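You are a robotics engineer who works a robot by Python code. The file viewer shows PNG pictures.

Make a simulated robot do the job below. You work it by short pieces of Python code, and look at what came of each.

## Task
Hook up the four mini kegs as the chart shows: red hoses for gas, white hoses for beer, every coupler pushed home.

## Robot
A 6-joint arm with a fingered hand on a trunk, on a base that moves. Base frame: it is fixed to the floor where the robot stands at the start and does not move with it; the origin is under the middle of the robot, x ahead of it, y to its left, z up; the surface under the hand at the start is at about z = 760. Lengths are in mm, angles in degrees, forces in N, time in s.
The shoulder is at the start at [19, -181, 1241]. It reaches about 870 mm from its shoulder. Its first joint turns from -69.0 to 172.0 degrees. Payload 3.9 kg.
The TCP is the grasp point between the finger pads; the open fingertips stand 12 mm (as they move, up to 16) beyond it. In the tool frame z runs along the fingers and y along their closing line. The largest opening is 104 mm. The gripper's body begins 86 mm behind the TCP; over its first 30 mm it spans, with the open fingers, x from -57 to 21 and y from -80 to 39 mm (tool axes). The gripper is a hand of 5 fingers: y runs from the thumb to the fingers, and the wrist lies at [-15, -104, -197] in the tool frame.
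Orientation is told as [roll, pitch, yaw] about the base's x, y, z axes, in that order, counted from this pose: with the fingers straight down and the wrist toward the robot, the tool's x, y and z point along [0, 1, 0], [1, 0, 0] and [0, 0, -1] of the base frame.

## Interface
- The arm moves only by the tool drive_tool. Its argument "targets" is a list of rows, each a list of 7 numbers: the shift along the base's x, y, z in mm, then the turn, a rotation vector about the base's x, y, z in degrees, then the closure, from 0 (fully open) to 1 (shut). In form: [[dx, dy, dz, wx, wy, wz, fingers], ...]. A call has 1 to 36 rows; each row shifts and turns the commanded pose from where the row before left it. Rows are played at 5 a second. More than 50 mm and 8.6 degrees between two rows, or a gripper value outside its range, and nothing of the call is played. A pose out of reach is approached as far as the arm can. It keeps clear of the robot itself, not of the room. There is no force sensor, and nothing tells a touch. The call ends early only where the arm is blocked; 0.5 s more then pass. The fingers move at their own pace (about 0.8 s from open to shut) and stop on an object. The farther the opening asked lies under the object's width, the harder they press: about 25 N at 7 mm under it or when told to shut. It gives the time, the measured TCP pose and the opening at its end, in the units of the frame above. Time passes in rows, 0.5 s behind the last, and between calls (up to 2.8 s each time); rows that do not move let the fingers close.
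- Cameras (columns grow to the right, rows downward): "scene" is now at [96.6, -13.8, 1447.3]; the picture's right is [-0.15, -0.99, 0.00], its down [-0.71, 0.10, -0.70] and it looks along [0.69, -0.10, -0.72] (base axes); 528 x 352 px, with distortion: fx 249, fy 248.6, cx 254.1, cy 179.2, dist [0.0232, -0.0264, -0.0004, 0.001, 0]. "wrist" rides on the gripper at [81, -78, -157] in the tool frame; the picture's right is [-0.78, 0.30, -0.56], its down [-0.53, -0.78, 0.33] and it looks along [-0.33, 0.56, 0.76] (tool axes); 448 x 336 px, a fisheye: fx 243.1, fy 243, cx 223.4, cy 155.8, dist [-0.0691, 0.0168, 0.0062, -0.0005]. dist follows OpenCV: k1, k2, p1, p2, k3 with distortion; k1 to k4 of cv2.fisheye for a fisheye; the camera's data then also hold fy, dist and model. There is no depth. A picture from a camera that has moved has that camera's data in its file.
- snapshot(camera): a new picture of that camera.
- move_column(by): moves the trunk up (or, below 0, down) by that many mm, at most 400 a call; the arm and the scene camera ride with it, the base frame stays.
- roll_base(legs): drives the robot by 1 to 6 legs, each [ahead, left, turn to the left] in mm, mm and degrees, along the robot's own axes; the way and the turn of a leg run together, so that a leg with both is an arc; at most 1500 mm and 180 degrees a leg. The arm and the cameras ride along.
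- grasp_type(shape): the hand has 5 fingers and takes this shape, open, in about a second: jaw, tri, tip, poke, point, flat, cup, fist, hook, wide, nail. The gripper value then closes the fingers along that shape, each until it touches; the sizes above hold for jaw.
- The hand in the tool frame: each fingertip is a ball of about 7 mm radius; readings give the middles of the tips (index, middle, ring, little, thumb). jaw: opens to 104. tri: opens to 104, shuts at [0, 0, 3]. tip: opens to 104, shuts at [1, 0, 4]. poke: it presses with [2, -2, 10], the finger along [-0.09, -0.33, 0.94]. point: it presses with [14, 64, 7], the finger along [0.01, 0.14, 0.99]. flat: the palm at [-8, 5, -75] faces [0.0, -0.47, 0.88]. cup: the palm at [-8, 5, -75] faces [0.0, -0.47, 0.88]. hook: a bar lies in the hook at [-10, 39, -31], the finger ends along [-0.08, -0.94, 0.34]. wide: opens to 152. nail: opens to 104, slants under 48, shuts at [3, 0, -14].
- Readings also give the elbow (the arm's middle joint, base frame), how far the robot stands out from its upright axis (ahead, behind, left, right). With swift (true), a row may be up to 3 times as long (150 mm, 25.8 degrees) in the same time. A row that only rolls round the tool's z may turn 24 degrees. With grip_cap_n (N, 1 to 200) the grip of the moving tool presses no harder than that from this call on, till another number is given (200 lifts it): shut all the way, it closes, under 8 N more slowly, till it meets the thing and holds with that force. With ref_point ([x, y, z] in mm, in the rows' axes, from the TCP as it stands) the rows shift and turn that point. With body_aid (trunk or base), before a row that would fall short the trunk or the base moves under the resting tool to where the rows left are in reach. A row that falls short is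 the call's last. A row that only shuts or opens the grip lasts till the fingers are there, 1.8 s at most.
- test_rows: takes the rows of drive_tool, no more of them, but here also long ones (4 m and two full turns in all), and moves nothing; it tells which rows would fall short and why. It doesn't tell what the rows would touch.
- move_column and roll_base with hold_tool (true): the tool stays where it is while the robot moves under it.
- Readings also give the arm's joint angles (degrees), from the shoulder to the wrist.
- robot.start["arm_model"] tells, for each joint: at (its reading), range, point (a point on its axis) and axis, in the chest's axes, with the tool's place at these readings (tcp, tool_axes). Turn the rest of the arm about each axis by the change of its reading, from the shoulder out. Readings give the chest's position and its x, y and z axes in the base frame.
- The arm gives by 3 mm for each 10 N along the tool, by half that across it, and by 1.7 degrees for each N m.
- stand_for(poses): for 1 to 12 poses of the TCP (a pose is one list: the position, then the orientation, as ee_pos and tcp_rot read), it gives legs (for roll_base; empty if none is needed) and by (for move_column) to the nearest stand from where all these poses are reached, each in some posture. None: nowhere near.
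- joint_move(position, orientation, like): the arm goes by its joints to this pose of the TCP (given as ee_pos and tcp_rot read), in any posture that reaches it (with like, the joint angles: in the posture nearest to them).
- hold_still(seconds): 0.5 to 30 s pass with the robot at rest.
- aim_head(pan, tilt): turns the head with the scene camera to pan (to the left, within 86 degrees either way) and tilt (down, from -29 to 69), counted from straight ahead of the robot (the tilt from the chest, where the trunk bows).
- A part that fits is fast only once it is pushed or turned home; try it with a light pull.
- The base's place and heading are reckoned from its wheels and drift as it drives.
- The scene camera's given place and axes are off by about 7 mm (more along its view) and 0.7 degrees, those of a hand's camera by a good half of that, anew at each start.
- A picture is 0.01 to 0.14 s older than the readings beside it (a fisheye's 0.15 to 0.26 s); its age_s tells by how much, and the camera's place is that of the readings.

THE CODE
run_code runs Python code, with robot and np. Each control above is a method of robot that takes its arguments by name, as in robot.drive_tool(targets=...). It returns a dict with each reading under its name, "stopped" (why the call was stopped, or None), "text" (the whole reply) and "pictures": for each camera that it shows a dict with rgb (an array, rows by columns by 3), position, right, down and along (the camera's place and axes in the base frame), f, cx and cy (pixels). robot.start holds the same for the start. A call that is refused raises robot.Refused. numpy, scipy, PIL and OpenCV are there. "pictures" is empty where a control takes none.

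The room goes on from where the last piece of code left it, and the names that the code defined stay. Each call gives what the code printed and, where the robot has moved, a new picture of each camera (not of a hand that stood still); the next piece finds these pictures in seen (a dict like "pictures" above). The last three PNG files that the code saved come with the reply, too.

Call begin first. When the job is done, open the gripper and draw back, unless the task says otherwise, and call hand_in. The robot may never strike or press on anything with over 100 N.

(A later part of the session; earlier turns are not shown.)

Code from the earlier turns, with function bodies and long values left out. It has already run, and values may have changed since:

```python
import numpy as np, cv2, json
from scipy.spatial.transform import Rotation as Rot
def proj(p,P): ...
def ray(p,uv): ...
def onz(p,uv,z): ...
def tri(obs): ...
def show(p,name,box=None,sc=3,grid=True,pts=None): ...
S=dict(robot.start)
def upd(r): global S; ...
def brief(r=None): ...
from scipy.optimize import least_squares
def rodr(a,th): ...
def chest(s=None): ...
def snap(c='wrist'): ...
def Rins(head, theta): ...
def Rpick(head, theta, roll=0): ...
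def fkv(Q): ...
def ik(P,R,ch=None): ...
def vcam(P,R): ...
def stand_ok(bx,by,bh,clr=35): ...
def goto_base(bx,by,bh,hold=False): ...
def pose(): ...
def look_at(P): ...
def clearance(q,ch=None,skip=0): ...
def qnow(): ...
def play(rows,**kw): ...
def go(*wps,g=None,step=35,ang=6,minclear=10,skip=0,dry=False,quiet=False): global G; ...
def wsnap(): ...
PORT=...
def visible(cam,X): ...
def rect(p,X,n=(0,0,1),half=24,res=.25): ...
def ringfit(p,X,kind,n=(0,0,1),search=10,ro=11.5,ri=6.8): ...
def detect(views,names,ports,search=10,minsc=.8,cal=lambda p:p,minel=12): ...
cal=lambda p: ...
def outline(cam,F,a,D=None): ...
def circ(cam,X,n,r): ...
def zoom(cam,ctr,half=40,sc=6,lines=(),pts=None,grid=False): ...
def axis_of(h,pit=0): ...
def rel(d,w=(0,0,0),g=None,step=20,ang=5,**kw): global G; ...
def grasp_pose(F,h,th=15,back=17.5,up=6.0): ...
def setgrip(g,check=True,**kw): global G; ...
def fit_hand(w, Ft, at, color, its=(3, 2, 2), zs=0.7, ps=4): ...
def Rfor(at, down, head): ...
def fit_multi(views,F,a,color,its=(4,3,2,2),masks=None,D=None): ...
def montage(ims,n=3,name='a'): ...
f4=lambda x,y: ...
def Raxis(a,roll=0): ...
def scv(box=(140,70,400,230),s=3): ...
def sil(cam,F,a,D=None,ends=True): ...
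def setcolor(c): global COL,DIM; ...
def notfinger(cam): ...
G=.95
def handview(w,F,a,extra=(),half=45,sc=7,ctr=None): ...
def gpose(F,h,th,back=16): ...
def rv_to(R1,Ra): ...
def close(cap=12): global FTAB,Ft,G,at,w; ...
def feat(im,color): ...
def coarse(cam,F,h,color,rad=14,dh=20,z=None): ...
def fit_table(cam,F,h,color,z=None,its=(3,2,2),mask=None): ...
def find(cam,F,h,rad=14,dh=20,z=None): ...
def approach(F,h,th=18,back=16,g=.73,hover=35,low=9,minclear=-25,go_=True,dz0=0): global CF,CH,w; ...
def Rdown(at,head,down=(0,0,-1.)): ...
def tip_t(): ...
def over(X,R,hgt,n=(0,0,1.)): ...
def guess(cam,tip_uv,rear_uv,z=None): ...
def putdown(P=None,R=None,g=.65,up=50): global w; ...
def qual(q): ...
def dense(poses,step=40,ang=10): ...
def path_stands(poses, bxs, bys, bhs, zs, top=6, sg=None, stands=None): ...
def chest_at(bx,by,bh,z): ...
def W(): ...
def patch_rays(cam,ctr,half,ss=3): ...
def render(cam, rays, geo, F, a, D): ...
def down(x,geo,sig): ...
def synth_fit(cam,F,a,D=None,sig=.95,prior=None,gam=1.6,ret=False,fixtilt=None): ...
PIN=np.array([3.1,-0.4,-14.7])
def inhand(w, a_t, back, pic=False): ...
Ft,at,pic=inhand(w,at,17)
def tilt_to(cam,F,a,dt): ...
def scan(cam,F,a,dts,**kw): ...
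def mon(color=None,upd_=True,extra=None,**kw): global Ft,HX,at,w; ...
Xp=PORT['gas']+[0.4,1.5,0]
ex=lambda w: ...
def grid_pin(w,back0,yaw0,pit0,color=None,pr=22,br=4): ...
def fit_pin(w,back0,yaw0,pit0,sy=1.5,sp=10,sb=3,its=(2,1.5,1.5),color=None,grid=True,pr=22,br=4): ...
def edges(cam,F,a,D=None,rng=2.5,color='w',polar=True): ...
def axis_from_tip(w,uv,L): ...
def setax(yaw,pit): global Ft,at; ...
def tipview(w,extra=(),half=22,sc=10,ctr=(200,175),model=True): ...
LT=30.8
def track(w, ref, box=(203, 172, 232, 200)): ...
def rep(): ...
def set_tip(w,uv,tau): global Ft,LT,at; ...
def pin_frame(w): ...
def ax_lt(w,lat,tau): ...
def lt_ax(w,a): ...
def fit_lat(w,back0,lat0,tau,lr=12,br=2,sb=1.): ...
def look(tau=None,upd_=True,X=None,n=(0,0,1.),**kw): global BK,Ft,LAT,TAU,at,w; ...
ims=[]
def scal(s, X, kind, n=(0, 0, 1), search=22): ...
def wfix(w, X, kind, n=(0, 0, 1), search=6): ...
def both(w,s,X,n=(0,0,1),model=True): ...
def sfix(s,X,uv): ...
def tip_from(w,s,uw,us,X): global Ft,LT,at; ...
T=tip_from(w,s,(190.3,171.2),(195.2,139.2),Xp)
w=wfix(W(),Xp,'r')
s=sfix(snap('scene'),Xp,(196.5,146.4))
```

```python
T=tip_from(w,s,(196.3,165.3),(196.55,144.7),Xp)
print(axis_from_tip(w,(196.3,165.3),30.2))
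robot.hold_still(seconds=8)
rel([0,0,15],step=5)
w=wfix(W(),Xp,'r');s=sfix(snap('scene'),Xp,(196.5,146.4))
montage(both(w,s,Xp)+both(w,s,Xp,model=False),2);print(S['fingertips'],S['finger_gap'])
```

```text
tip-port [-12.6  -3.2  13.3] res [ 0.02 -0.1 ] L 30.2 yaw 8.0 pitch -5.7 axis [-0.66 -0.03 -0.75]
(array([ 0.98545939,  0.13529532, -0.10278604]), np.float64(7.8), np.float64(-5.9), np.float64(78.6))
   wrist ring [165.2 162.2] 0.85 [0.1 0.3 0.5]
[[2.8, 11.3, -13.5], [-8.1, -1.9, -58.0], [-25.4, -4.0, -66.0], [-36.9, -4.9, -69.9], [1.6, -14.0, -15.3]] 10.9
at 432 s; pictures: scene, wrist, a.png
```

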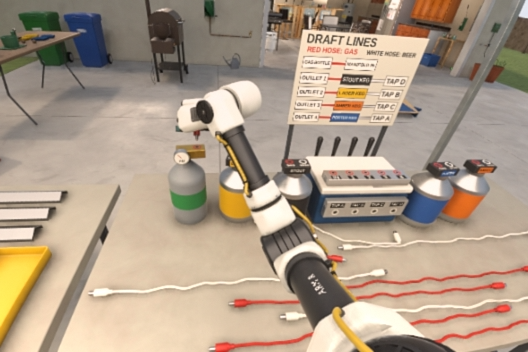

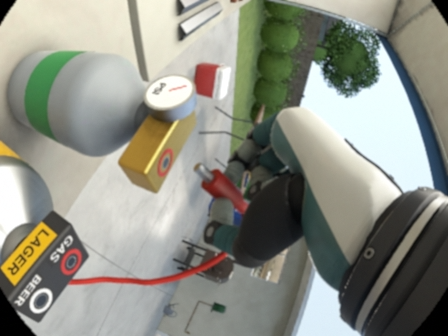

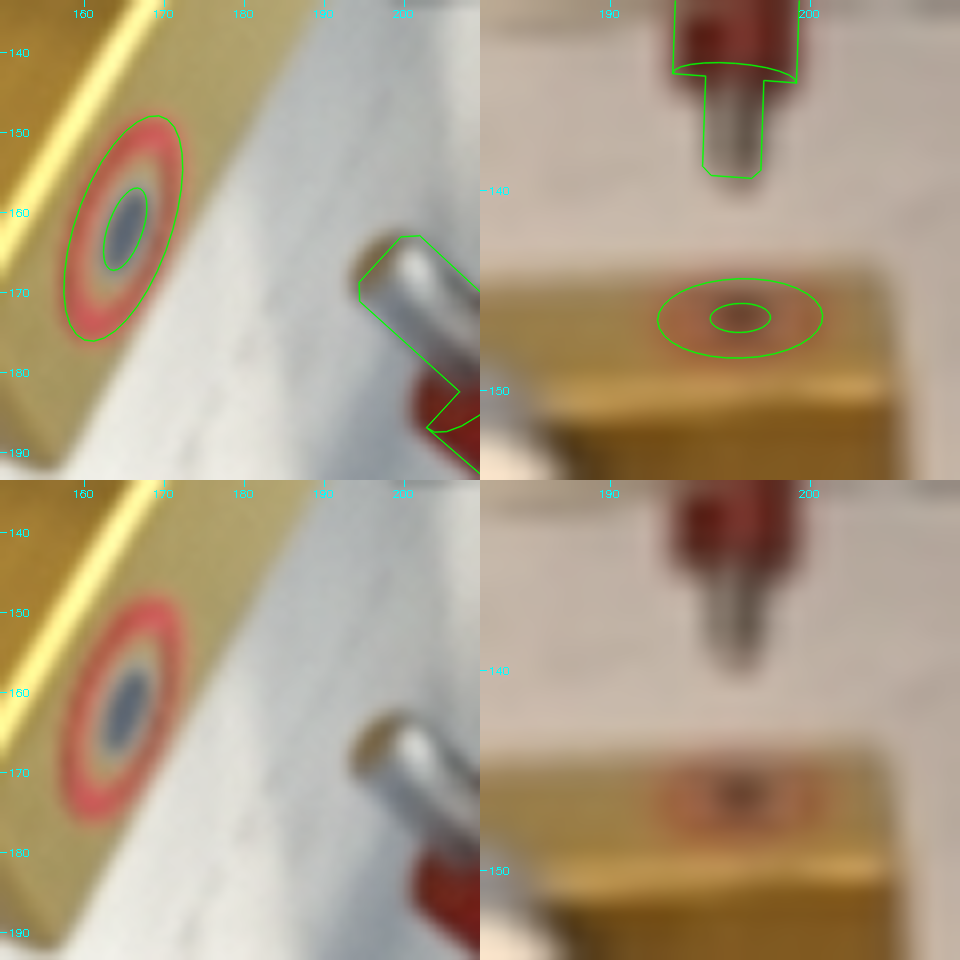

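```python
def Rlean(at,head,lean):
    # lean>0: the hand is raised, the tip points back toward the hand
    dn=np.array([0,0,-1.])*np.cos(np.radians(lean))-axis_of(head)*np.sin(np.radians(lean))
    return Rdown(at,head,dn)
LT=30.2;setax(8,-5.8)
Rb=Rlean(at,-3,7)
go((over(Xp,Rb,22),Rb),step=6,ang=4,skip=3,minclear=0)
w=W()
rel(over(Xp,Rb,10)-w['P'],step=4);w=W()
montage([tipview(w,ex(w),22,12,(198,170)),tipview(w,(),22,12,(198,170),model=False)],2)
```

```text
go 9 {'ok': True, 'margin': 39, 'clear': (28, 'gas', 6), 'dq': 4, 'q': [35, 26, 0, 103, 6, -49, -77]}
  at [ 851.2  218.  1074.3] err [-0.5  1.8  1.1] [-0.2  0.1  0.2]
at 437 s; pictures: scene, wrist, a.png
```

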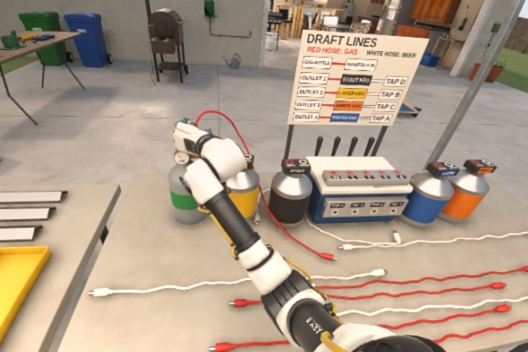

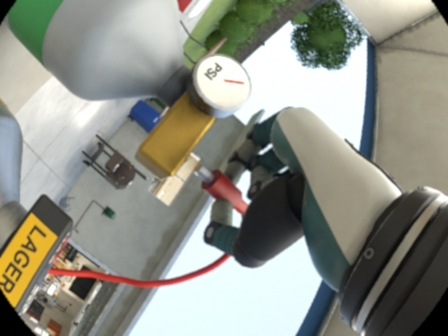

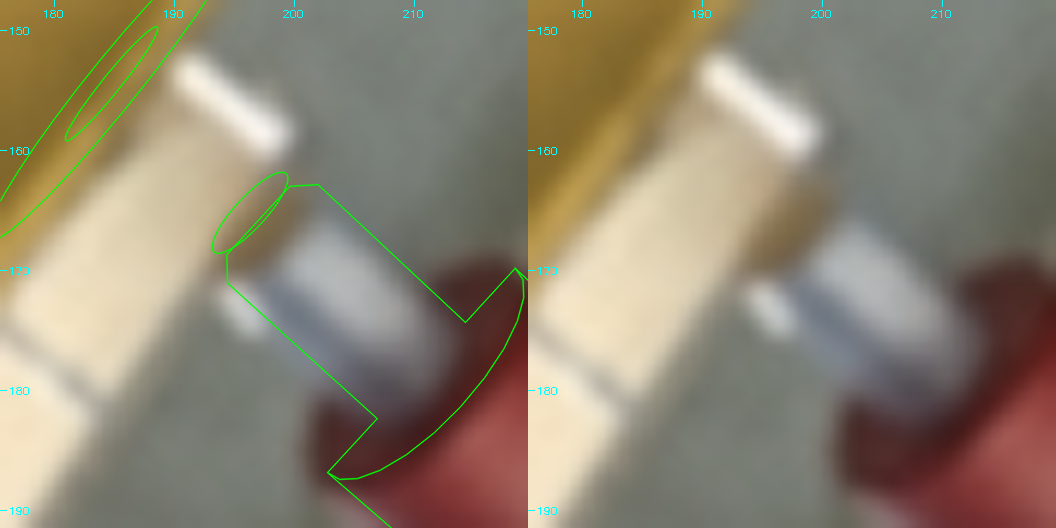

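```python
r=axis_from_tip(w,(196.9,166.6),30.2);print(r);setax(r[1],r[2]);ref=w;ims=[]
rel(over(Xp,w['R'],2)-w['P'],step=3);w=W();rep()
for i in range(3):
    rel([0,0,-2]);w=W();rep()
montage(ims,2)
```

```text
(array([ 0.98247689,  0.07599162, -0.17018942]), np.float64(4.4), np.float64(-9.8), np.float64(133.4))
tip-port [ 0.1 -0.7  2.6] shift (array([0.25, 0.5 ]), 0.99) [[2.8, 11.3, -13.5], [1.6, -14.0, -15.3]]
tip-port [ 0.2 -0.7 -0.6] shift (array([0.75, 0.5 ]), 0.99) [[2.8, 11.3, -13.5], [1.6, -14.0, -15.3]]
tip-port [ 0.4 -1.6 -3.7] shift (array([1.5 , 0.75]), 0.98) [[2.8, 11.3, -13.5], [1.6, -14.0, -15.3]]
tip-port [ 0.4 -0.8 -2.3] shift (array([1.75, 1.  ]), 0.98) [[2.8, 11.3, -13.5], [1.6, -14.0, -15.3]]
at 443 s; pictures: scene, wrist, a.png
```

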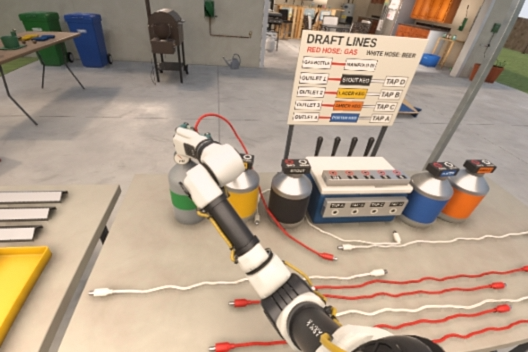

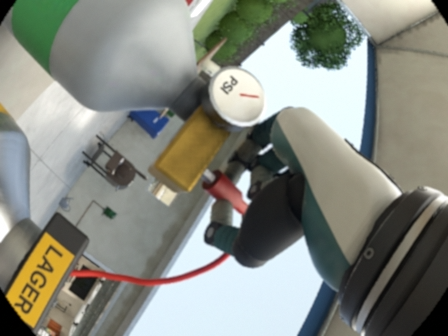

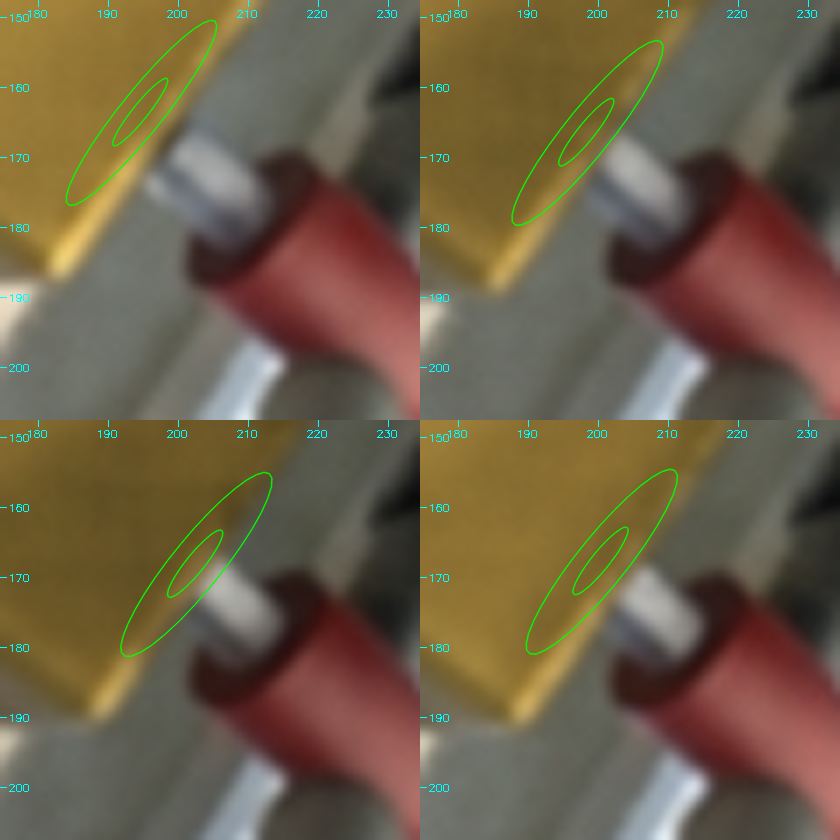

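```python
P,R=w['P'],w['R'];T=P+R@tip_t();Pn=P+R@PIN
sh=np.r_[(T-Pn)[:2]*.7,0.3]
rvv=-R[:,1]*0;Rn=Rins(-3,28);rvv=rv_to(Rn,R);print(rvv,sh)
n=8
play([list(sh/n)+list(rvv/n)+[G]]*n,ref_point=[float(x) for x in R@PIN])
w=wfix(W(),Xp,'r');s=sfix(snap('scene'),Xp,(196.5,146.4));print(w['P']+w['R']@PIN-Xp)
montage(both(w,s,Xp)+both(w,s,Xp,model=False),2)
```

```text
[ 8.7782009  26.43491373 -3.35845789] [-4.06444633 -1.15337039  0.3       ]
   wrist ring [192.4 179. ] 0.0 [-0.1  0.5  0.9]
[ 3.44162529 -0.1001788  24.80626686]
at 445 s; pictures: scene, wrist, a.png
```

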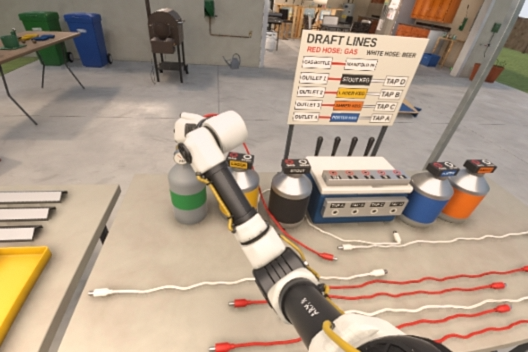

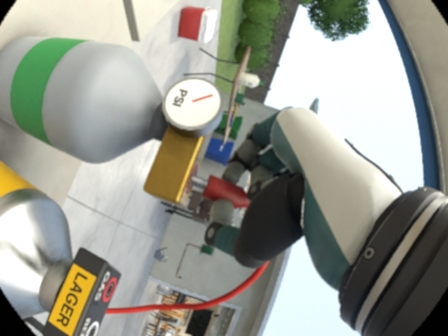

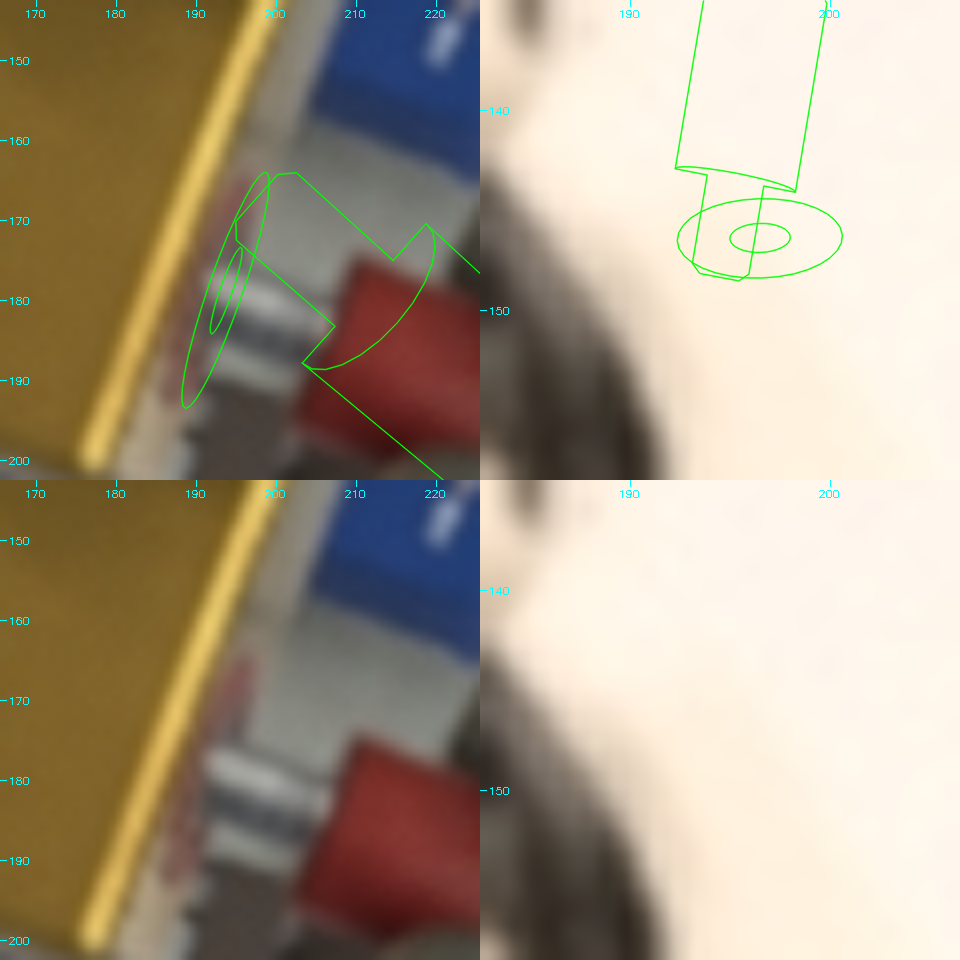

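```python
ims=[]
def rep2():
    global w
    w=W();print('pin-port',(w['P']+w['R']@PIN-Xp).round(1),[S['fingertips'][j] for j in (0,4)],S['finger_gap']);ims.append(zoom(w,(208,186),32,7,(),None,True))
rel([-2.5,0,-1]);rep2()
for i in range(5):
    rel([0,0,-2.2]);rep2()
montage(ims,3)
```

```text
pin-port [ 0.3  0.5 25.5] [[2.8, 11.3, -13.5], [2.2, -13.7, -14.9]] 10.8
pin-port [-0.2  0.  23. ] [[2.7, 11.8, -12.8], [2.2, -13.7, -14.9]] 10.4
pin-port [-0.6 -0.4 22.3] [[3.0, 11.2, -14.2], [2.2, -13.7, -14.9]] 10.3
pin-port [ 0.1 -0.2 21.1] [[3.0, 11.2, -14.2], [2.2, -13.7, -14.9]] 10.4
pin-port [-0.2 -0.3 19.6] [[3.0, 11.2, -14.2], [0.7, -14.0, -14.5]] 10.5
pin-port [-0.3 -0.8 19.9] [[3.9, 12.1, -13.7], [2.3, -14.9, -15.3]] 10.7
at 452 s; pictures: scene, wrist, a.png
```

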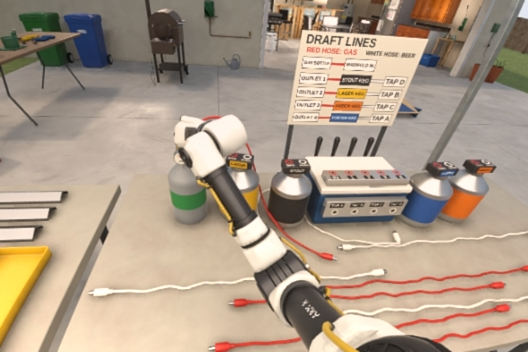

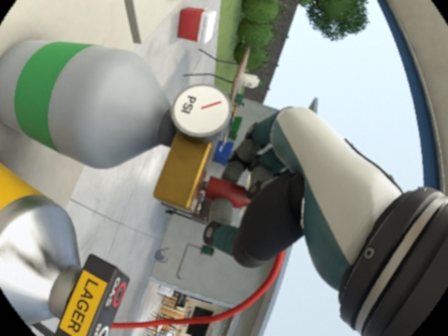

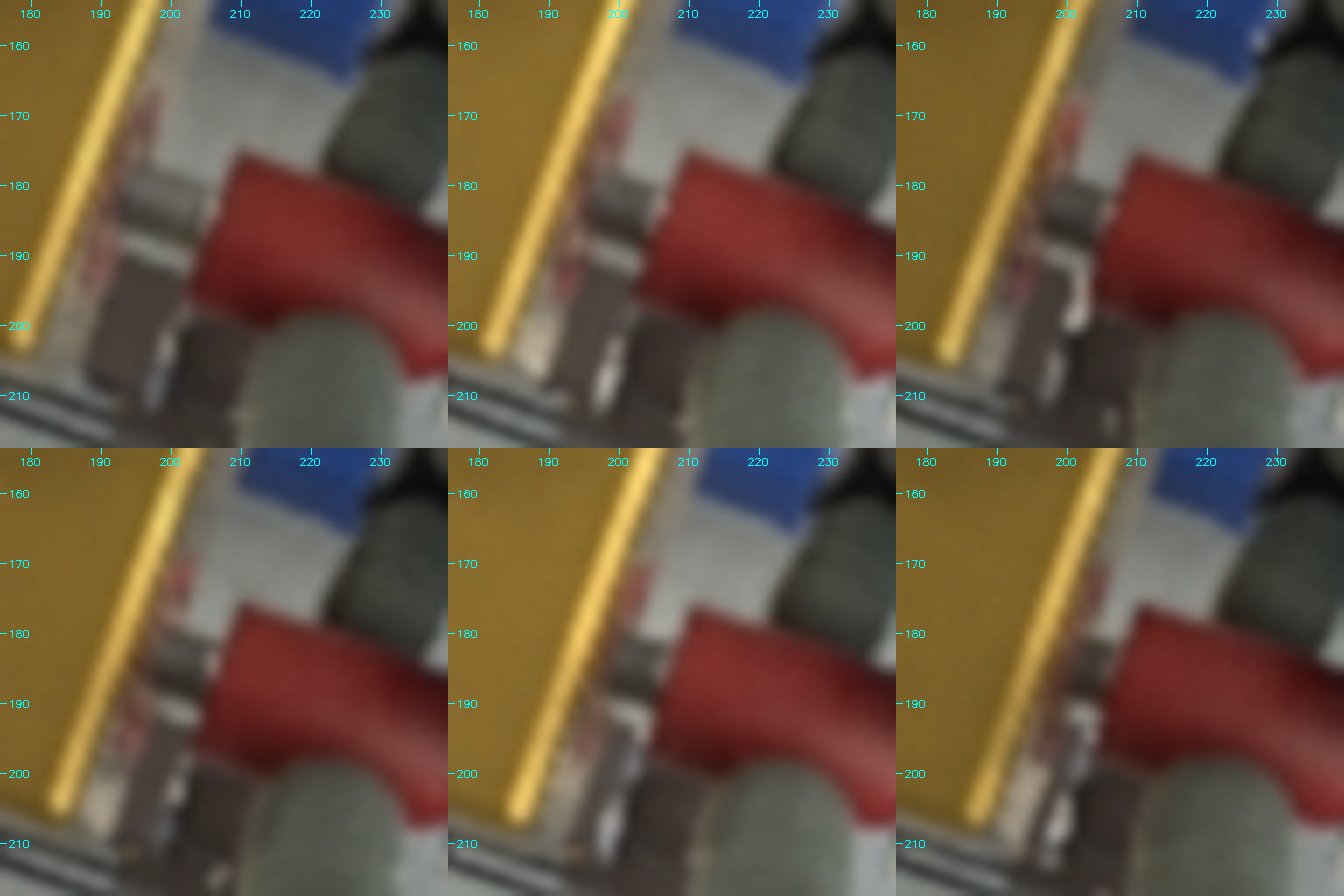

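```python
ims=[]
for i in range(3):
    rel([0,0,-2.]);rep2()
montage(ims,3)
```

```text
pin-port [-1.1 -0.  17.1] [[3.9, 12.1, -13.7], [2.3, -14.9, -15.3]] 10.7
pin-port [-1.2 -0.5 14.7] [[3.9, 12.1, -13.7], [3.1, -13.6, -15.1]] 10.8
pin-port [-1.3 -0.1 13.6] [[3.9, 12.1, -13.7], [3.1, -13.6, -15.1]] 11.0
at 455 s; pictures: scene, wrist, a.png
```

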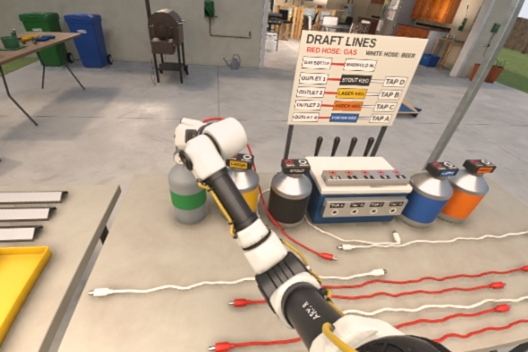

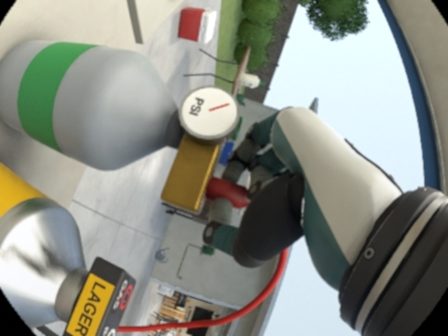

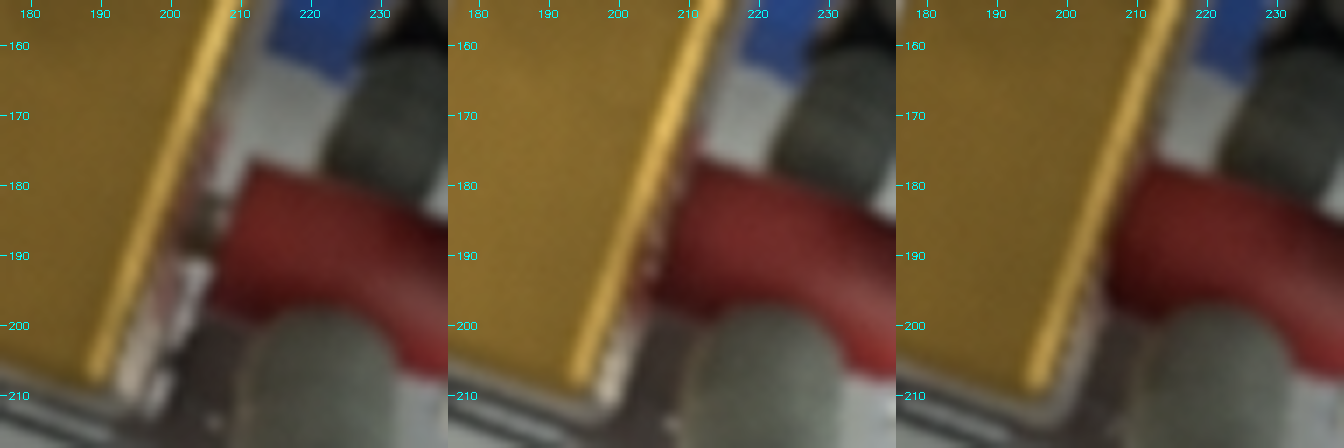

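```python
ims=[]
rel([0,0,-2.]);rep2()
rel([0,0,8.],step=3);rep2()
rel([0,0,3.],step=3);rep2()
montage(ims,3)
```

```text
pin-port [-1.4 -0.3 13. ] [[3.9, 12.1, -13.7], [3.1, -13.6, -15.1]] 11.1
pin-port [-0.5  0.  14. ] [[3.9, 12.1, -13.7], [4.2, -13.3, -15.5]] 11.0
pin-port [-1.4 -0.8 15.3] [[3.9, 12.1, -13.7], [4.7, -14.2, -15.4]] 11.0
at 459 s; pictures: scene, wrist, a.png
```

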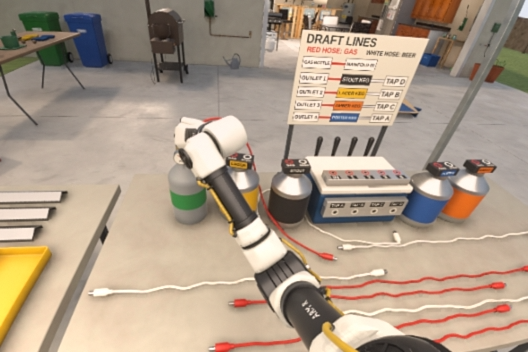

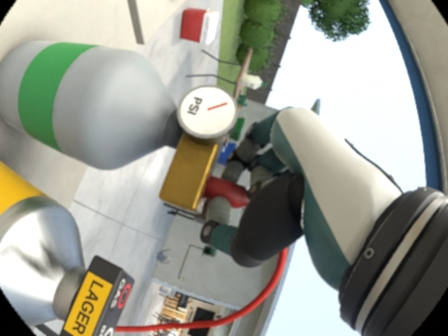

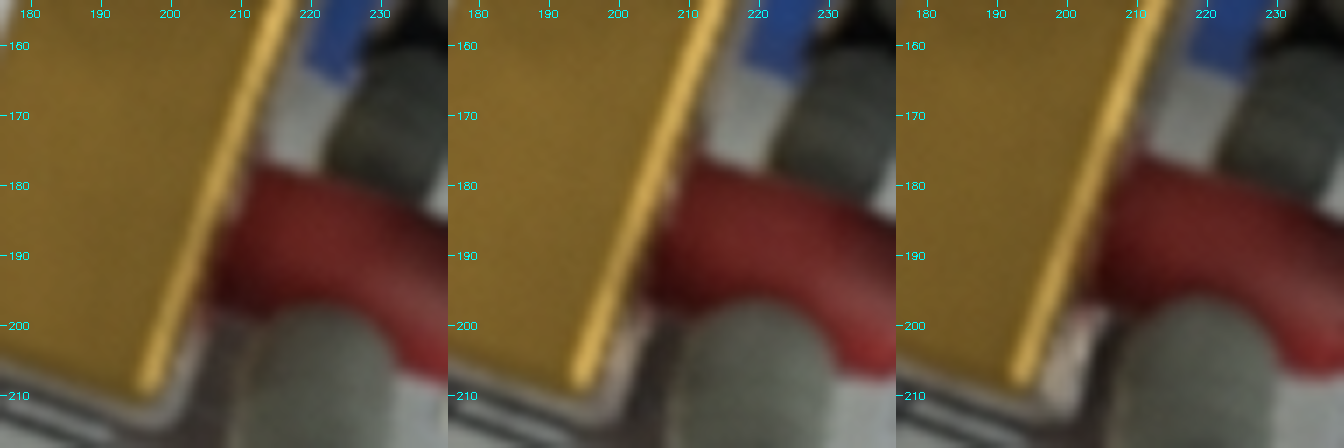

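```python
rel([0,0,-3.]);setgrip(.62)
P,R=pose();rel(-R[:,2]*40,step=10);w1=W()
rel(-R[:,2]*50+[-30,0,0],step=20);w=W()
show(w1,'a',(100,100,300,260),5);show(snap('scene'),'b',(120,70,400,290),4)
```

```text
at 464 s; pictures: scene, wrist, a.png, b.png
```

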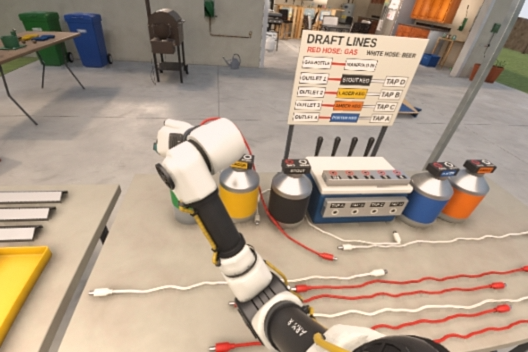

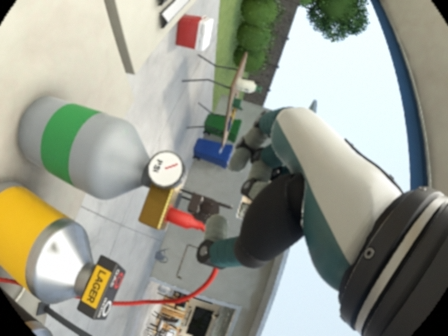

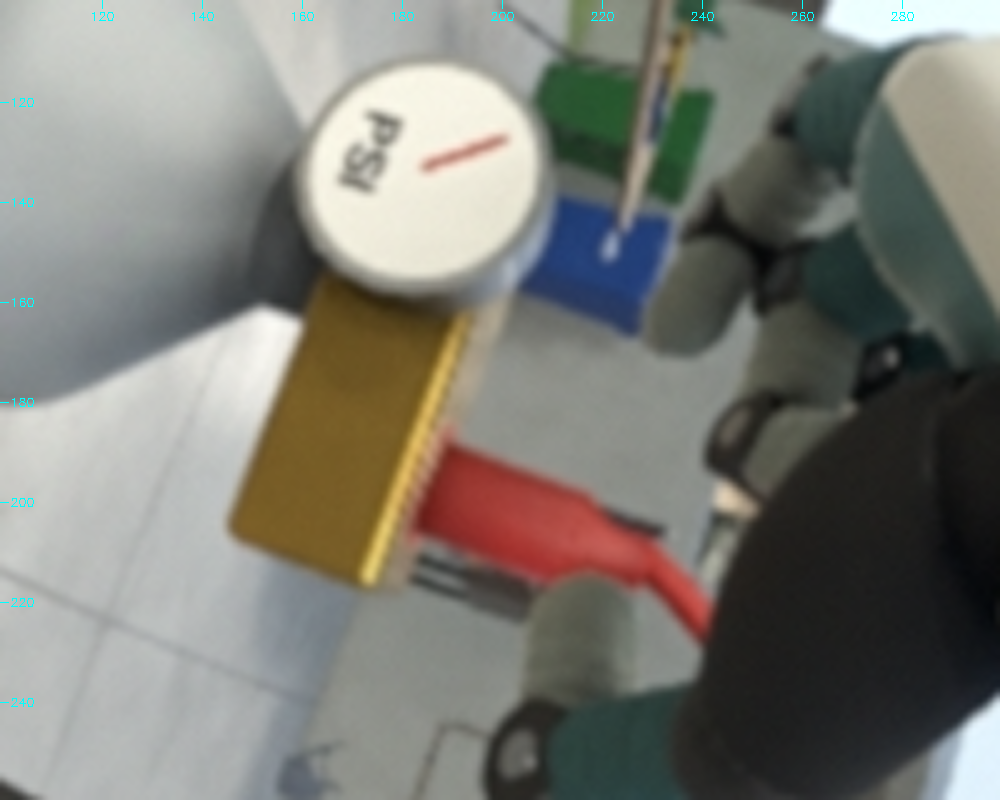

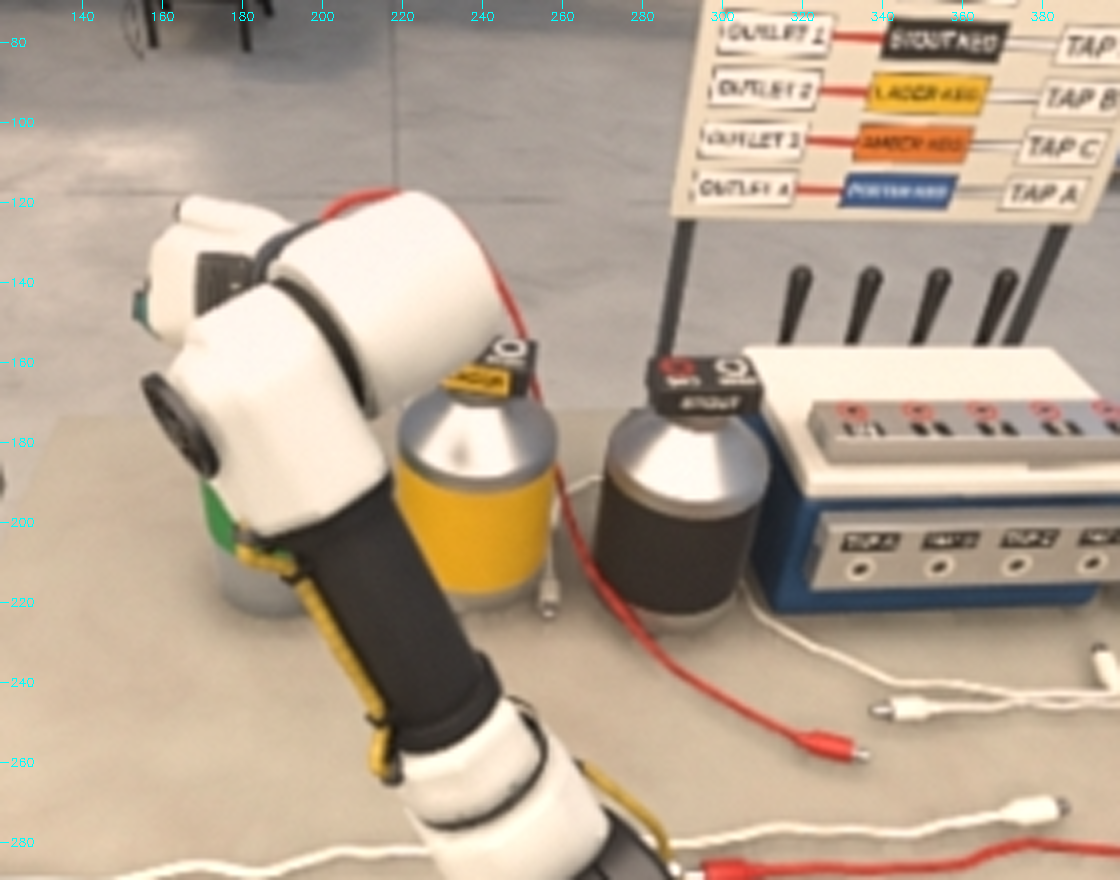

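```python
s=snap('scene');sc_=sfix(s,PORT['stoutB'],ringfit(s,PORT['stoutB'],'w',search=20)[0])
Fr,hr=guess(sc_,(337,258),(319,254));print(Fr,hr)
ux=np.array([np.sin(np.radians(5.5)),-np.cos(np.radians(5.5)),0])
for i,k in enumerate(['IN','o1','o2','o3','o4']):
    PORT[k]=onz(sc_,[[332.5,172.2],[348.7,172],[365,172],[381,172],[397,172]][i],938)[0];print(k,PORT[k].round())
for k,uv in zip('ABCD',[(334.5,211.5),(354,211),(373.5,210.7),(392,210.3)]):
    PORT['tap'+k]=onz(sc_,uv,833)[0];print(k,PORT['tap'+k].round())
Pg,Rg=gpose(Fr,hr,15);at=axis_of(0,15);Ft=PIN+at*16
Xp=PORT['IN'];Rb=Rins(15,15)
path=[(Pg,Rg),(Pg+[0,0,60],None or Rg),([680,-120,900],Rpick(180,15)),([720,-170,1000],Rins(0,55)),(over(Xp,Rb,60),Rb),(over(Xp,Rb,-14),Rins(15,28))]
r=path_stands(path,[60,120,170],[-450,-350,-250,-150,0],[45,60,75,90,105],[1340,1260,1180])
```

```text
[ 661.42951091 -196.49412111  769.5       ] -102.59905114509326
IN [ 862. -207.  938.]
o1 [ 869. -262.  938.]
o2 [ 875. -318.  938.]
o3 [ 880. -374.  938.]
o4 [ 886. -431.  938.]
A [ 791. -222.  833.]
B [ 798. -289.  833.]
C [ 804. -357.  833.]
D [ 811. -423.  833.]
all fail at [ 713. -162.  983.] 14 24
at 464 s; pictures: none, as the robot has not moved
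```

```python
bxs,bys,bhs,zs=[60,120,170],[-550,-450,-350,-250,-150,0],[-60,-45,45,60,75,90,105],[1340,1260,1180]
for th in (0,15):
    Pg,Rg=gpose(Fr,hr,th);print('pick',th)
    r=path_stands([(Pg,Rg),(Pg+[0,0,60],Rg)],bxs,bys,bhs,zs,top=5)
for hd in (-15,15,40):
    print('ins',hd);r=path_stands([(over(Xp,Rins(hd,15),60),Rins(hd,15)),(over(Xp,Rins(hd,15),-14),Rins(hd,28))],bxs,bys,[0,30,60,75,90],zs,top=4)
```

```text
pick 0
(30, (170, -450, 90, 1340), [5, 45, 0, 54, 84, -82, -113], [-6, 55, 0, 72, 95, -79, -102])
(30, (170, -350, 75, 1340), [7, 38, 0, 63, 74, -89, -114], [0, 46, 0, 79, 83, -90, -103])
(28, (170, -550, 90, 1260), [21, 44, 0, 54, 77, -91, -103], [15, 52, 0, 69, 87, -92, -93])
(28, (170, -250, 75, 1340), [-10, 47, 0, 48, -90, 81, 39], [-21, 57, 0, 63, -79, 79, 48])
(27, (170, -150, 60, 1340), [-4, 42, 0, 72, 76, -93, -124], [-13, 53, 0, 87, 88, -90, -115])
pick 15
(25, (170, -350, 90, 1340), [-5, 48, 0, 58, 88, -88, -106], [-18, 60, 0, 75, 102, -83, -98])
(24, (170, -150, 75, 1340), [-16, 50, 0, 44, -93, 88, 42], [-30, 60, 0, 60, -79, 84, 50])
(24, (120, -150, 75, 1340), [-6, 49, 0, 52, 81, -94, -124], [-22, 62, 0, 71, 99, -89, -115])
(23, (170, -250, 75, 1340), [-1, 42, 0, 64, 75, -97, -109], [-10, 52, 0, 80, 88, -95, -99])
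(23, (170, -250, 90, 1340), [-24, 51, 0, 43, -78, 82, 46], [-42, 63, 0, 60, -60, 75, 51])
ins -15
(54, (120, -450, 60, 1180), [30, 27, 0, 95, -20, -57, -39], [28, 28, 0, 92, -11, -58, -34])
(51, (170, -550, 75, 1260), [17, 31, 0, 87, -35, -56, -16], [16, 31, 0, 83, -25, -54, -11])
(48, (60, -450, 60, 1180), [36, 31, 0, 82, -16, -48, -40], [35, 31, 0, 78, -6, -50, -37])
(48, (170, -450, 60, 1260), [18, 20, 0, 94, -33, -49, -31], [17, 20, 0, 89, -23, -50, -27])
ins 15
(53, (60, -250, 30, 1180), [45, 27, 0, 83, 58, -53, -109], [47, 25, 0, 74, 57, -59, -107])
(49, (120, -250, 30, 1180), [34, 29, 0, 100, 53, -53, -97], [35, 26, 0, 93, 53, -60, -95])
(49, (170, -550, 60, 1180), [32, 26, 0, 100, 12, -49, -68], [31, 26, 0, 94, 19, -52, -65])
(46, (120, -350, 30, 1180), [44, 22, 0, 73, -120, 46, 60], [45, 20, 0, 66, -122, 51, 64])
ins 40
(45, (120, -350, 30, 1180), [51, 22, 0, 77, 76, -69, -126], [54, 19, 0, 67, 69, -75, -124])
(45, (170, -350, 30, 1180), [42, 22, 0, 93, 73, -68, -117], [43, 19, 0, 85, 67, -75, -115])
(44, (170, -350, 30, 1260), [36, 20, 0, 83, 76, -63, -131], [39, 16, 0, 72, 69, -69, -128])
(44, (170, -250, 30, 1180), [37, 38, 0, 71, -79, 66, 34], [39, 35, 0, 64, -89, 72, 39])
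at 464 s; pictures: none, as the robot has not moved
```

```python
import io,contextlib
def multi_stand(segs,bxs,bys,bhs,zs,top=6,sg=-1,same_z=True):
    R_=[]
    for sgm in segs:
        with contextlib.redirect_stdout(io.StringIO()): r=path_stands(sgm,bxs,bys,bhs,zs,sg=sg)
        d={}
        for sc,st,q0,q1 in r:
            if np.sign(q0[5])!=sg: continue
            k=st if same_z else st[:3]
            if k not in d: d[k]=(sc,st[3],q0,q1)
        R_.append(d)
    ks=[k for k in R_[0] if all(k in d for d in R_)]
    res=sorted([(min(d[k][0] for d in R_),k,[d[k] for d in R_]) for k in ks],key=lambda x:-x[0])
    for r in res[:top]: print(r[0],r[1],[(x[0],x[1],x[2]) for x in r[2]])
    return res
def jgo(P,R,g=None,step=25,ang=6,minclear=15,like=None,dry=False,via=None,skip=0):
    # joint-space blend to a pose, played as tool rows
    global G
    q0=qnow();qs=[q for q in ik(P,R) if np.sign(q[5])==np.sign(q0[5])];assert qs,'no ik'
    q1=min(qs,key=lambda q:np.abs(q-(q0 if like is None else np.array(like))).sum())
    Q=q0+(q1-q0)*np.linspace(0,1,200)[:,None];c,C=chest();p,r,_,_=fkv(Q);p=c+p@C.T;r=C@r
    P0,Ra=pose();t=np.linspace(0,1,200)
    p=p+(P0-p[0])*(1-t[:,None]);e0=Rot.from_matrix(Ra@r[0].T).as_rotvec();r=Rot.from_rotvec(e0*(1-t[:,None])).as_matrix()@r
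    dl=np.r_[0,np.cumsum(np.maximum(np.linalg.norm(np.diff(p,axis=0),axis=1)/step,np.degrees(Rot.from_matrix(r[1:]@r[:-1].transpose(0,2,1)).magnitude())/ang))]
    n=int(np.ceil(dl[-1]));idx=[0]+[int(np.searchsorted(dl,dl[-1]*k/n-1e-9)) for k in range(1,n+1)];idx[-1]=199
    g0=G if g is None else g
    rows=[list(p[b]-p[a])+list(rv_to(r[b],r[a]))+[g0] for a,b in zip(idx[:-1],idx[1:])]
    cl=min(clearance(Q[i],skip=skip) for i in idx[1:]);mid=[p[i].round().astype(int).tolist() for i in (50,100,150)]
    print('jgo',n,q1.round().astype(int).tolist(),cl,'qual',qual(Q).min().round(),mid)
    if dry: return
    assert cl[0]>=minclear
    G=g0;assert play(rows)
    print('  err',(pose()[0]-P).round(1))
Pg,Rg=gpose(Fr,hr,12);Rb=Rins(15,15)
segs=[[(Pg,Rg),(Pg+[0,0,100],Rg)],[(over(Xp,Rb,80),Rb),(over(Xp,Rb,-14),Rins(15,30))]]
res=multi_stand(segs,[130,170,200],[-600,-500,-400,-300],[60,70,80,90],[1340,1300,1260,1220])
```

```text
at 464 s; pictures: none, as the robot has not moved
```

```python
for sgm in segs: r=path_stands(sgm,[130,170,200],[-600,-500,-400,-300],[60,70,80,90],[1340,1300,1260,1220],sg=-1,top=4)
print([(bh,by,max([bx for bx in range(0,300,5) if stand_ok(bx,by,bh)] or [None])) for bh in (0,45,70,90) for by in (0,-400,-700)])
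print(over(Xp,Rb,80),Xp)
```

```text
(24, (130, -300, 80, 1340), [10, 43, 0, 44, 73, -96, -119], [-10, 61, 0, 76, 98, -92, -101])
(22, (200, -500, 90, 1260), [13, 45, 0, 64, 80, -97, -91], [5, 60, 0, 83, 98, -96, -77])
(22, (170, -400, 90, 1340), [5, 44, 0, 50, 81, -90, -109], [-14, 63, 0, 78, 104, -83, -93])
(22, (170, -300, 80, 1340), [-2, 44, 0, 63, 79, -92, -108], [-18, 64, 0, 87, 102, -84, -95])
(45, (200, -600, 70, 1220), [22, 33, 0, 100, 3, -45, -52], [21, 32, 0, 93, 13, -47, -51])
(44, (170, -500, 60, 1220), [20, 34, 0, 104, 15, -44, -60], [20, 32, 0, 97, 24, -47, -61])
(43, (170, -600, 60, 1220), [37, 17, 0, 87, 8, -43, -73], [37, 17, 0, 78, 15, -46, -70])
(42, (170, -600, 70, 1220), [24, 35, 0, 95, 6, -42, -53], [24, 34, 0, 87, 17, -44, -54])
[(0, 0, 190), (0, -400, 225), (0, -700, 255), (45, 0, 170), (45, -400, 205), (45, -700, 235), (70, 0, 160), (70, -400, 195), (70, -700, 225), (90, 0, 175), (90, -400, 215), (90, -700, 240)]
[ 876.82895444 -202.46664163 1047.6897301 ] [ 862.44219534 -206.73567259  938.        ]
at 464 s; pictures: none, as the robot has not moved
```

```python
res=multi_stand(segs,[140,170,195],[-550,-475,-400,-325],[65,75,85],[1340,1290,1240,1190],same_z=False,top=4)
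go(([700,150,1120],Rins(-10,45)),step=30)
upd(robot.move_column(by=170));brief();print(S['stands out'],S['chest position'])
```

```text
go 4 {'ok': True, 'margin': 4, 'clear': (101, 'gas', 0), 'dq': 8, 'q': [47, 36, 0, 129, 30, -111, -33]}
  at [ 698.3  150.2 1119.2] err [-1.7  0.2 -0.8] [ 0.1 -0.3  0.1]
{'stopped': None, 'clock': 468.4, 'ee_pos': [699.3, 150.0, 1288.2], 'tcp_rot': [-45.3, -0.2, 80.0], 'finger_gap': 40.9, 'joint angles': [44.3, 29.5, 0.0, 124.4, 22.6, -110.6, -39.6], 'elbow': [484.0, -9.8, 1143.4]}
[539.0, 311.0, 296.0, 420.0] [59.7, 34.4, 1330.5]
at 468 s; pictures: scene, wrist
```

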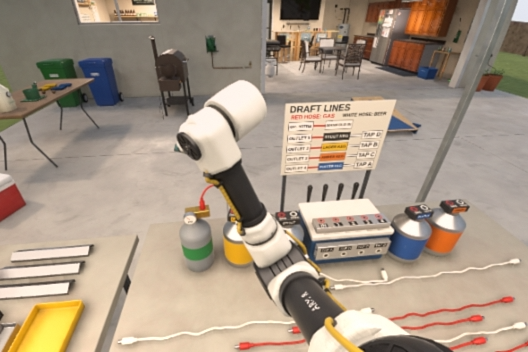

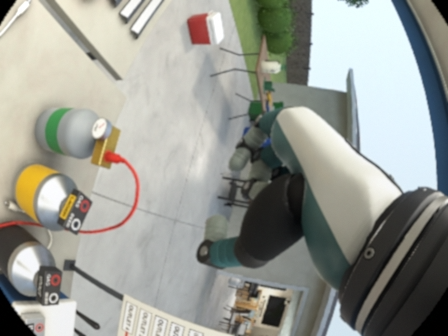

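```python
print(len(res),res[:2])
def multi_stand(segs,bxs,bys,bhs,zs,top=5,sg=-1,same_z=False):
    R_=[]
    for sgm in segs:
        r=path_stands(sgm,bxs,bys,bhs,zs,top=0,sg=sg);d={}
        for sc,st,q0,q1 in r:
            if np.sign(q0[5])!=sg: continue
            k=st if same_z else st[:3]
            if k not in d: d[k]=(sc,st[3],q0,q1)
        R_.append(d)
    ks=[k for k in R_[0] if all(k in d for d in R_)]
    res=sorted([(min(d[k][0] for d in R_),k,[d[k] for d in R_]) for k in ks],key=lambda x:-x[0])
    for r in res[:top]: print(r[0],r[1],[(x[0],x[1],x[2]) for x in r[2]])
    return res
res=multi_stand(segs,[140,170,195],[-550,-475,-400,-325],[65,75,85],[1340,1290,1240,1190])
```

```text
0 []
at 468 s; pictures: none, as the robot has not moved
```

```python
Fb=Fr-axis_of(hr)*16
B0=gpose(Fb+axis_of(hr+180)*16,hr+180,0);B1=gpose(Fb+axis_of(0)*16,0,0);A1=gpose(Fb+axis_of(180)*16,180,15)
segs=[[B0,(B0[0]+[0,0,20],B0[1]),(B1[0]+[0,0,20],B1[1]),B1],[A1,(A1[0]+[0,0,100],A1[1])],[(over(Xp,Rb,80),Rb),(over(Xp,Rb,-14),Rins(15,30))],[(over(PORT['o2'],Rb,80),Rb),(over(PORT['o2'],Rb,-14),Rins(15,30))]]
res=multi_stand(segs,[110,140,170],[-250,-175,-100],[10,20,30,40],[1340,1290,1240,1190],same_z=True)
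```

```text
20 (110, -175, 30, 1290) [(20, 1290, [9, -2, 0, 80, -30, -62, 51]), (23, 1290, [33, 18, 0, 50, 55, -86, -70]), (41, 1290, [23, 38, 0, 89, 74, -41, -116]), (30, 1290, [19, 55, 0, 80, 106, -39, -135])]
18 (140, -100, 30, 1340) [(24, 1340, [-1, 5, 0, 80, -25, -53, 55]), (25, 1340, [27, 23, 0, 45, 61, -82, -80]), (32, 1340, [10, 50, 0, 88, 100, -32, -132]), (18, 1340, [9, 62, 0, 70, 134, -42, -159])]
18 (110, -100, 30, 1290) [(18, 1290, [2, 7, 0, 87, -20, -62, 50]), (24, 1290, [29, 26, 0, 52, 63, -88, -74]), (33, 1290, [17, 51, 0, 87, 96, -37, -126]), (23, 1290, [17, 63, 0, 69, 126, -45, -150])]
18 (170, -175, 30, 1340) [(18, 1340, [0, -6, 0, 78, -37, -54, 57]), (28, 1340, [22, 16, 0, 58, 55, -81, -70]), (33, 1340, [9, 37, 0, 98, 72, -33, -114]), (26, 1340, [2, 60, 0, 89, 119, -27, -143])]
17 (170, -100, 20, 1340) [(17, 1340, [1, -5, 0, 78, -31, -50, 45]), (21, 1340, [31, 13, 0, 44, 51, -85, -82]), (45, 1340, [19, 33, 0, 89, 83, -45, -129]), (30, 1340, [20, 47, 0, 75, 109, -48, -147])]
at 468 s; pictures: none, as the robot has not moved
```

```python
goto_base(125,-150,28)
upd(robot.move_column(by=-40));look_at([760,-220,860]);brief()
def survey(poses,names,search=14,minclear=20,first_j=True):
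    V=[]
    for i,(P,R) in enumerate(poses):
        if i==0 and first_j: jgo(P,R,step=40,ang=8,minclear=minclear)
        else: go((P,R),minclear=minclear,quiet=True,step=40,ang=8)
        V.append(W())
    return V
def solve_ports(V,names,search=14,minsc=.72,minel=15,store=True):
    pts={k:PORT[k].copy() for k in names}
    for it,se in enumerate((search,4)):
        O=detect(V,names,pts,se,minsc,minel=minel)
        for k in names:
            ob=[(V[i],uv) for i,kk,uv,sc in O if kk==k]
            if len(ob)>=2:
                X,r=tri(ob);pts[k]=X
                if it: print(k,X.round(1),'moved',(X-PORT[k]).round(1),'n',len(ob),'rms',np.sqrt(np.mean(np.square(r))).round(2))
            elif it: print(k,'seen',len(ob))
    if store: PORT.update(pts)
    return pts
MAN=['IN','o1','o2','o3','o4']
poses=[([850,-400,1090],Rpick(95,0)),([830,-330,1050],Rpick(60,10)),([860,-300,1050],Rins(10,65)),([830,-240,1040],Rins(10,45)),([800,-230,1040],Rins(-25,50))]
XM=np.array([PORT[k] for k in MAN])
for P,R in poses:
    qs=[q for q in ik(P,R) if q[5]<0];print([q.round().astype(int).tolist() for q in qs],[clearance(q) for q in qs],visible(vcam(P,R),XM).astype(int))
```

```text
base [129.0, -152.9, 27.9] None
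{'stopped': None, 'clock': 473.9, 'ee_pos': [746.2, -261.2, 1249.6], 'tcp_rot': [-45.3, -0.2, 61.8], 'finger_gap': 40.9, 'joint angles': [44.7, 30.2, 0.0, 125.0, 23.4, -110.9, -38.9], 'elbow': [494.6, -350.9, 1105.3]}
[[38, 47, 0, 85, 34, -88, 15], [-35, 124, 0, 91, 87, -24, 54]] [(140, 'taps', 3), (140, 'taps', 3)] [1 1 1 1 0]
[[34, 31, 0, 91, 5, -95, 53], [-43, 133, 0, 101, 58, -35, 128]] [(126, 'box', 2), (126, 'box', 2)] [1 1 1 0 0]
[[49, 41, 0, 67, 67, -93, -87]] [(123, 'box', 2)] [1 1 1 1 1]
[[24, 44, 0, 97, 67, -67, -81]] [(102, 'stout', 3)] [1 1 1 1 0]
[[23, 25, 0, 109, 19, -78, -44]] [(89, 'stout', 3)] [1 1 1 1 0]
at 474 s; pictures: scene, wrist
```

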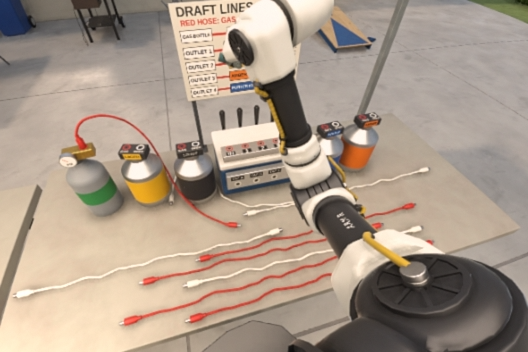

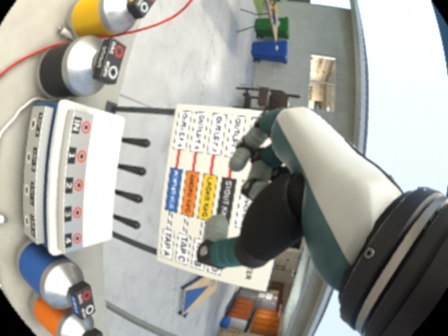

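```python
poses=[([800,-270,1050],Rins(-25,50)),([830,-290,1020],Rins(10,45)),([860,-320,1030],Rins(10,65)),([850,-420,1050],Rpick(95,0)),([830,-400,1020],Rpick(60,10))]
V=survey(poses,MAN)
pts=solve_ports(V,MAN)
montage([rect(V[2],PORT[k]+[-10,0,0],half=26,res=.25) for k in MAN],5)
```

```text
jgo 6 [19, 36, 0, 111, 27, -74, -39] (121, 'box', 2) qual 9.0 [[768, -257, 1204], [785, -256, 1155], [796, -261, 1103]]
  err [ 0.1  0.1 -0.3]
IN [ 850.3 -200.3  946.3] moved [-12.2   6.5   8.3] n 4 rms 0.2
o1 [ 855.2 -254.2  946.8] moved [-13.8   7.7   8.8] n 5 rms 0.29
o2 [ 860.6 -307.9  947.1] moved [-13.9  10.2   9.1] n 5 rms 0.24
o3 [ 865.9 -361.5  947.4] moved [-14.1  12.6   9.4] n 5 rms 0.22
o4 seen 0
at 486 s; pictures: scene, wrist, a.png
```

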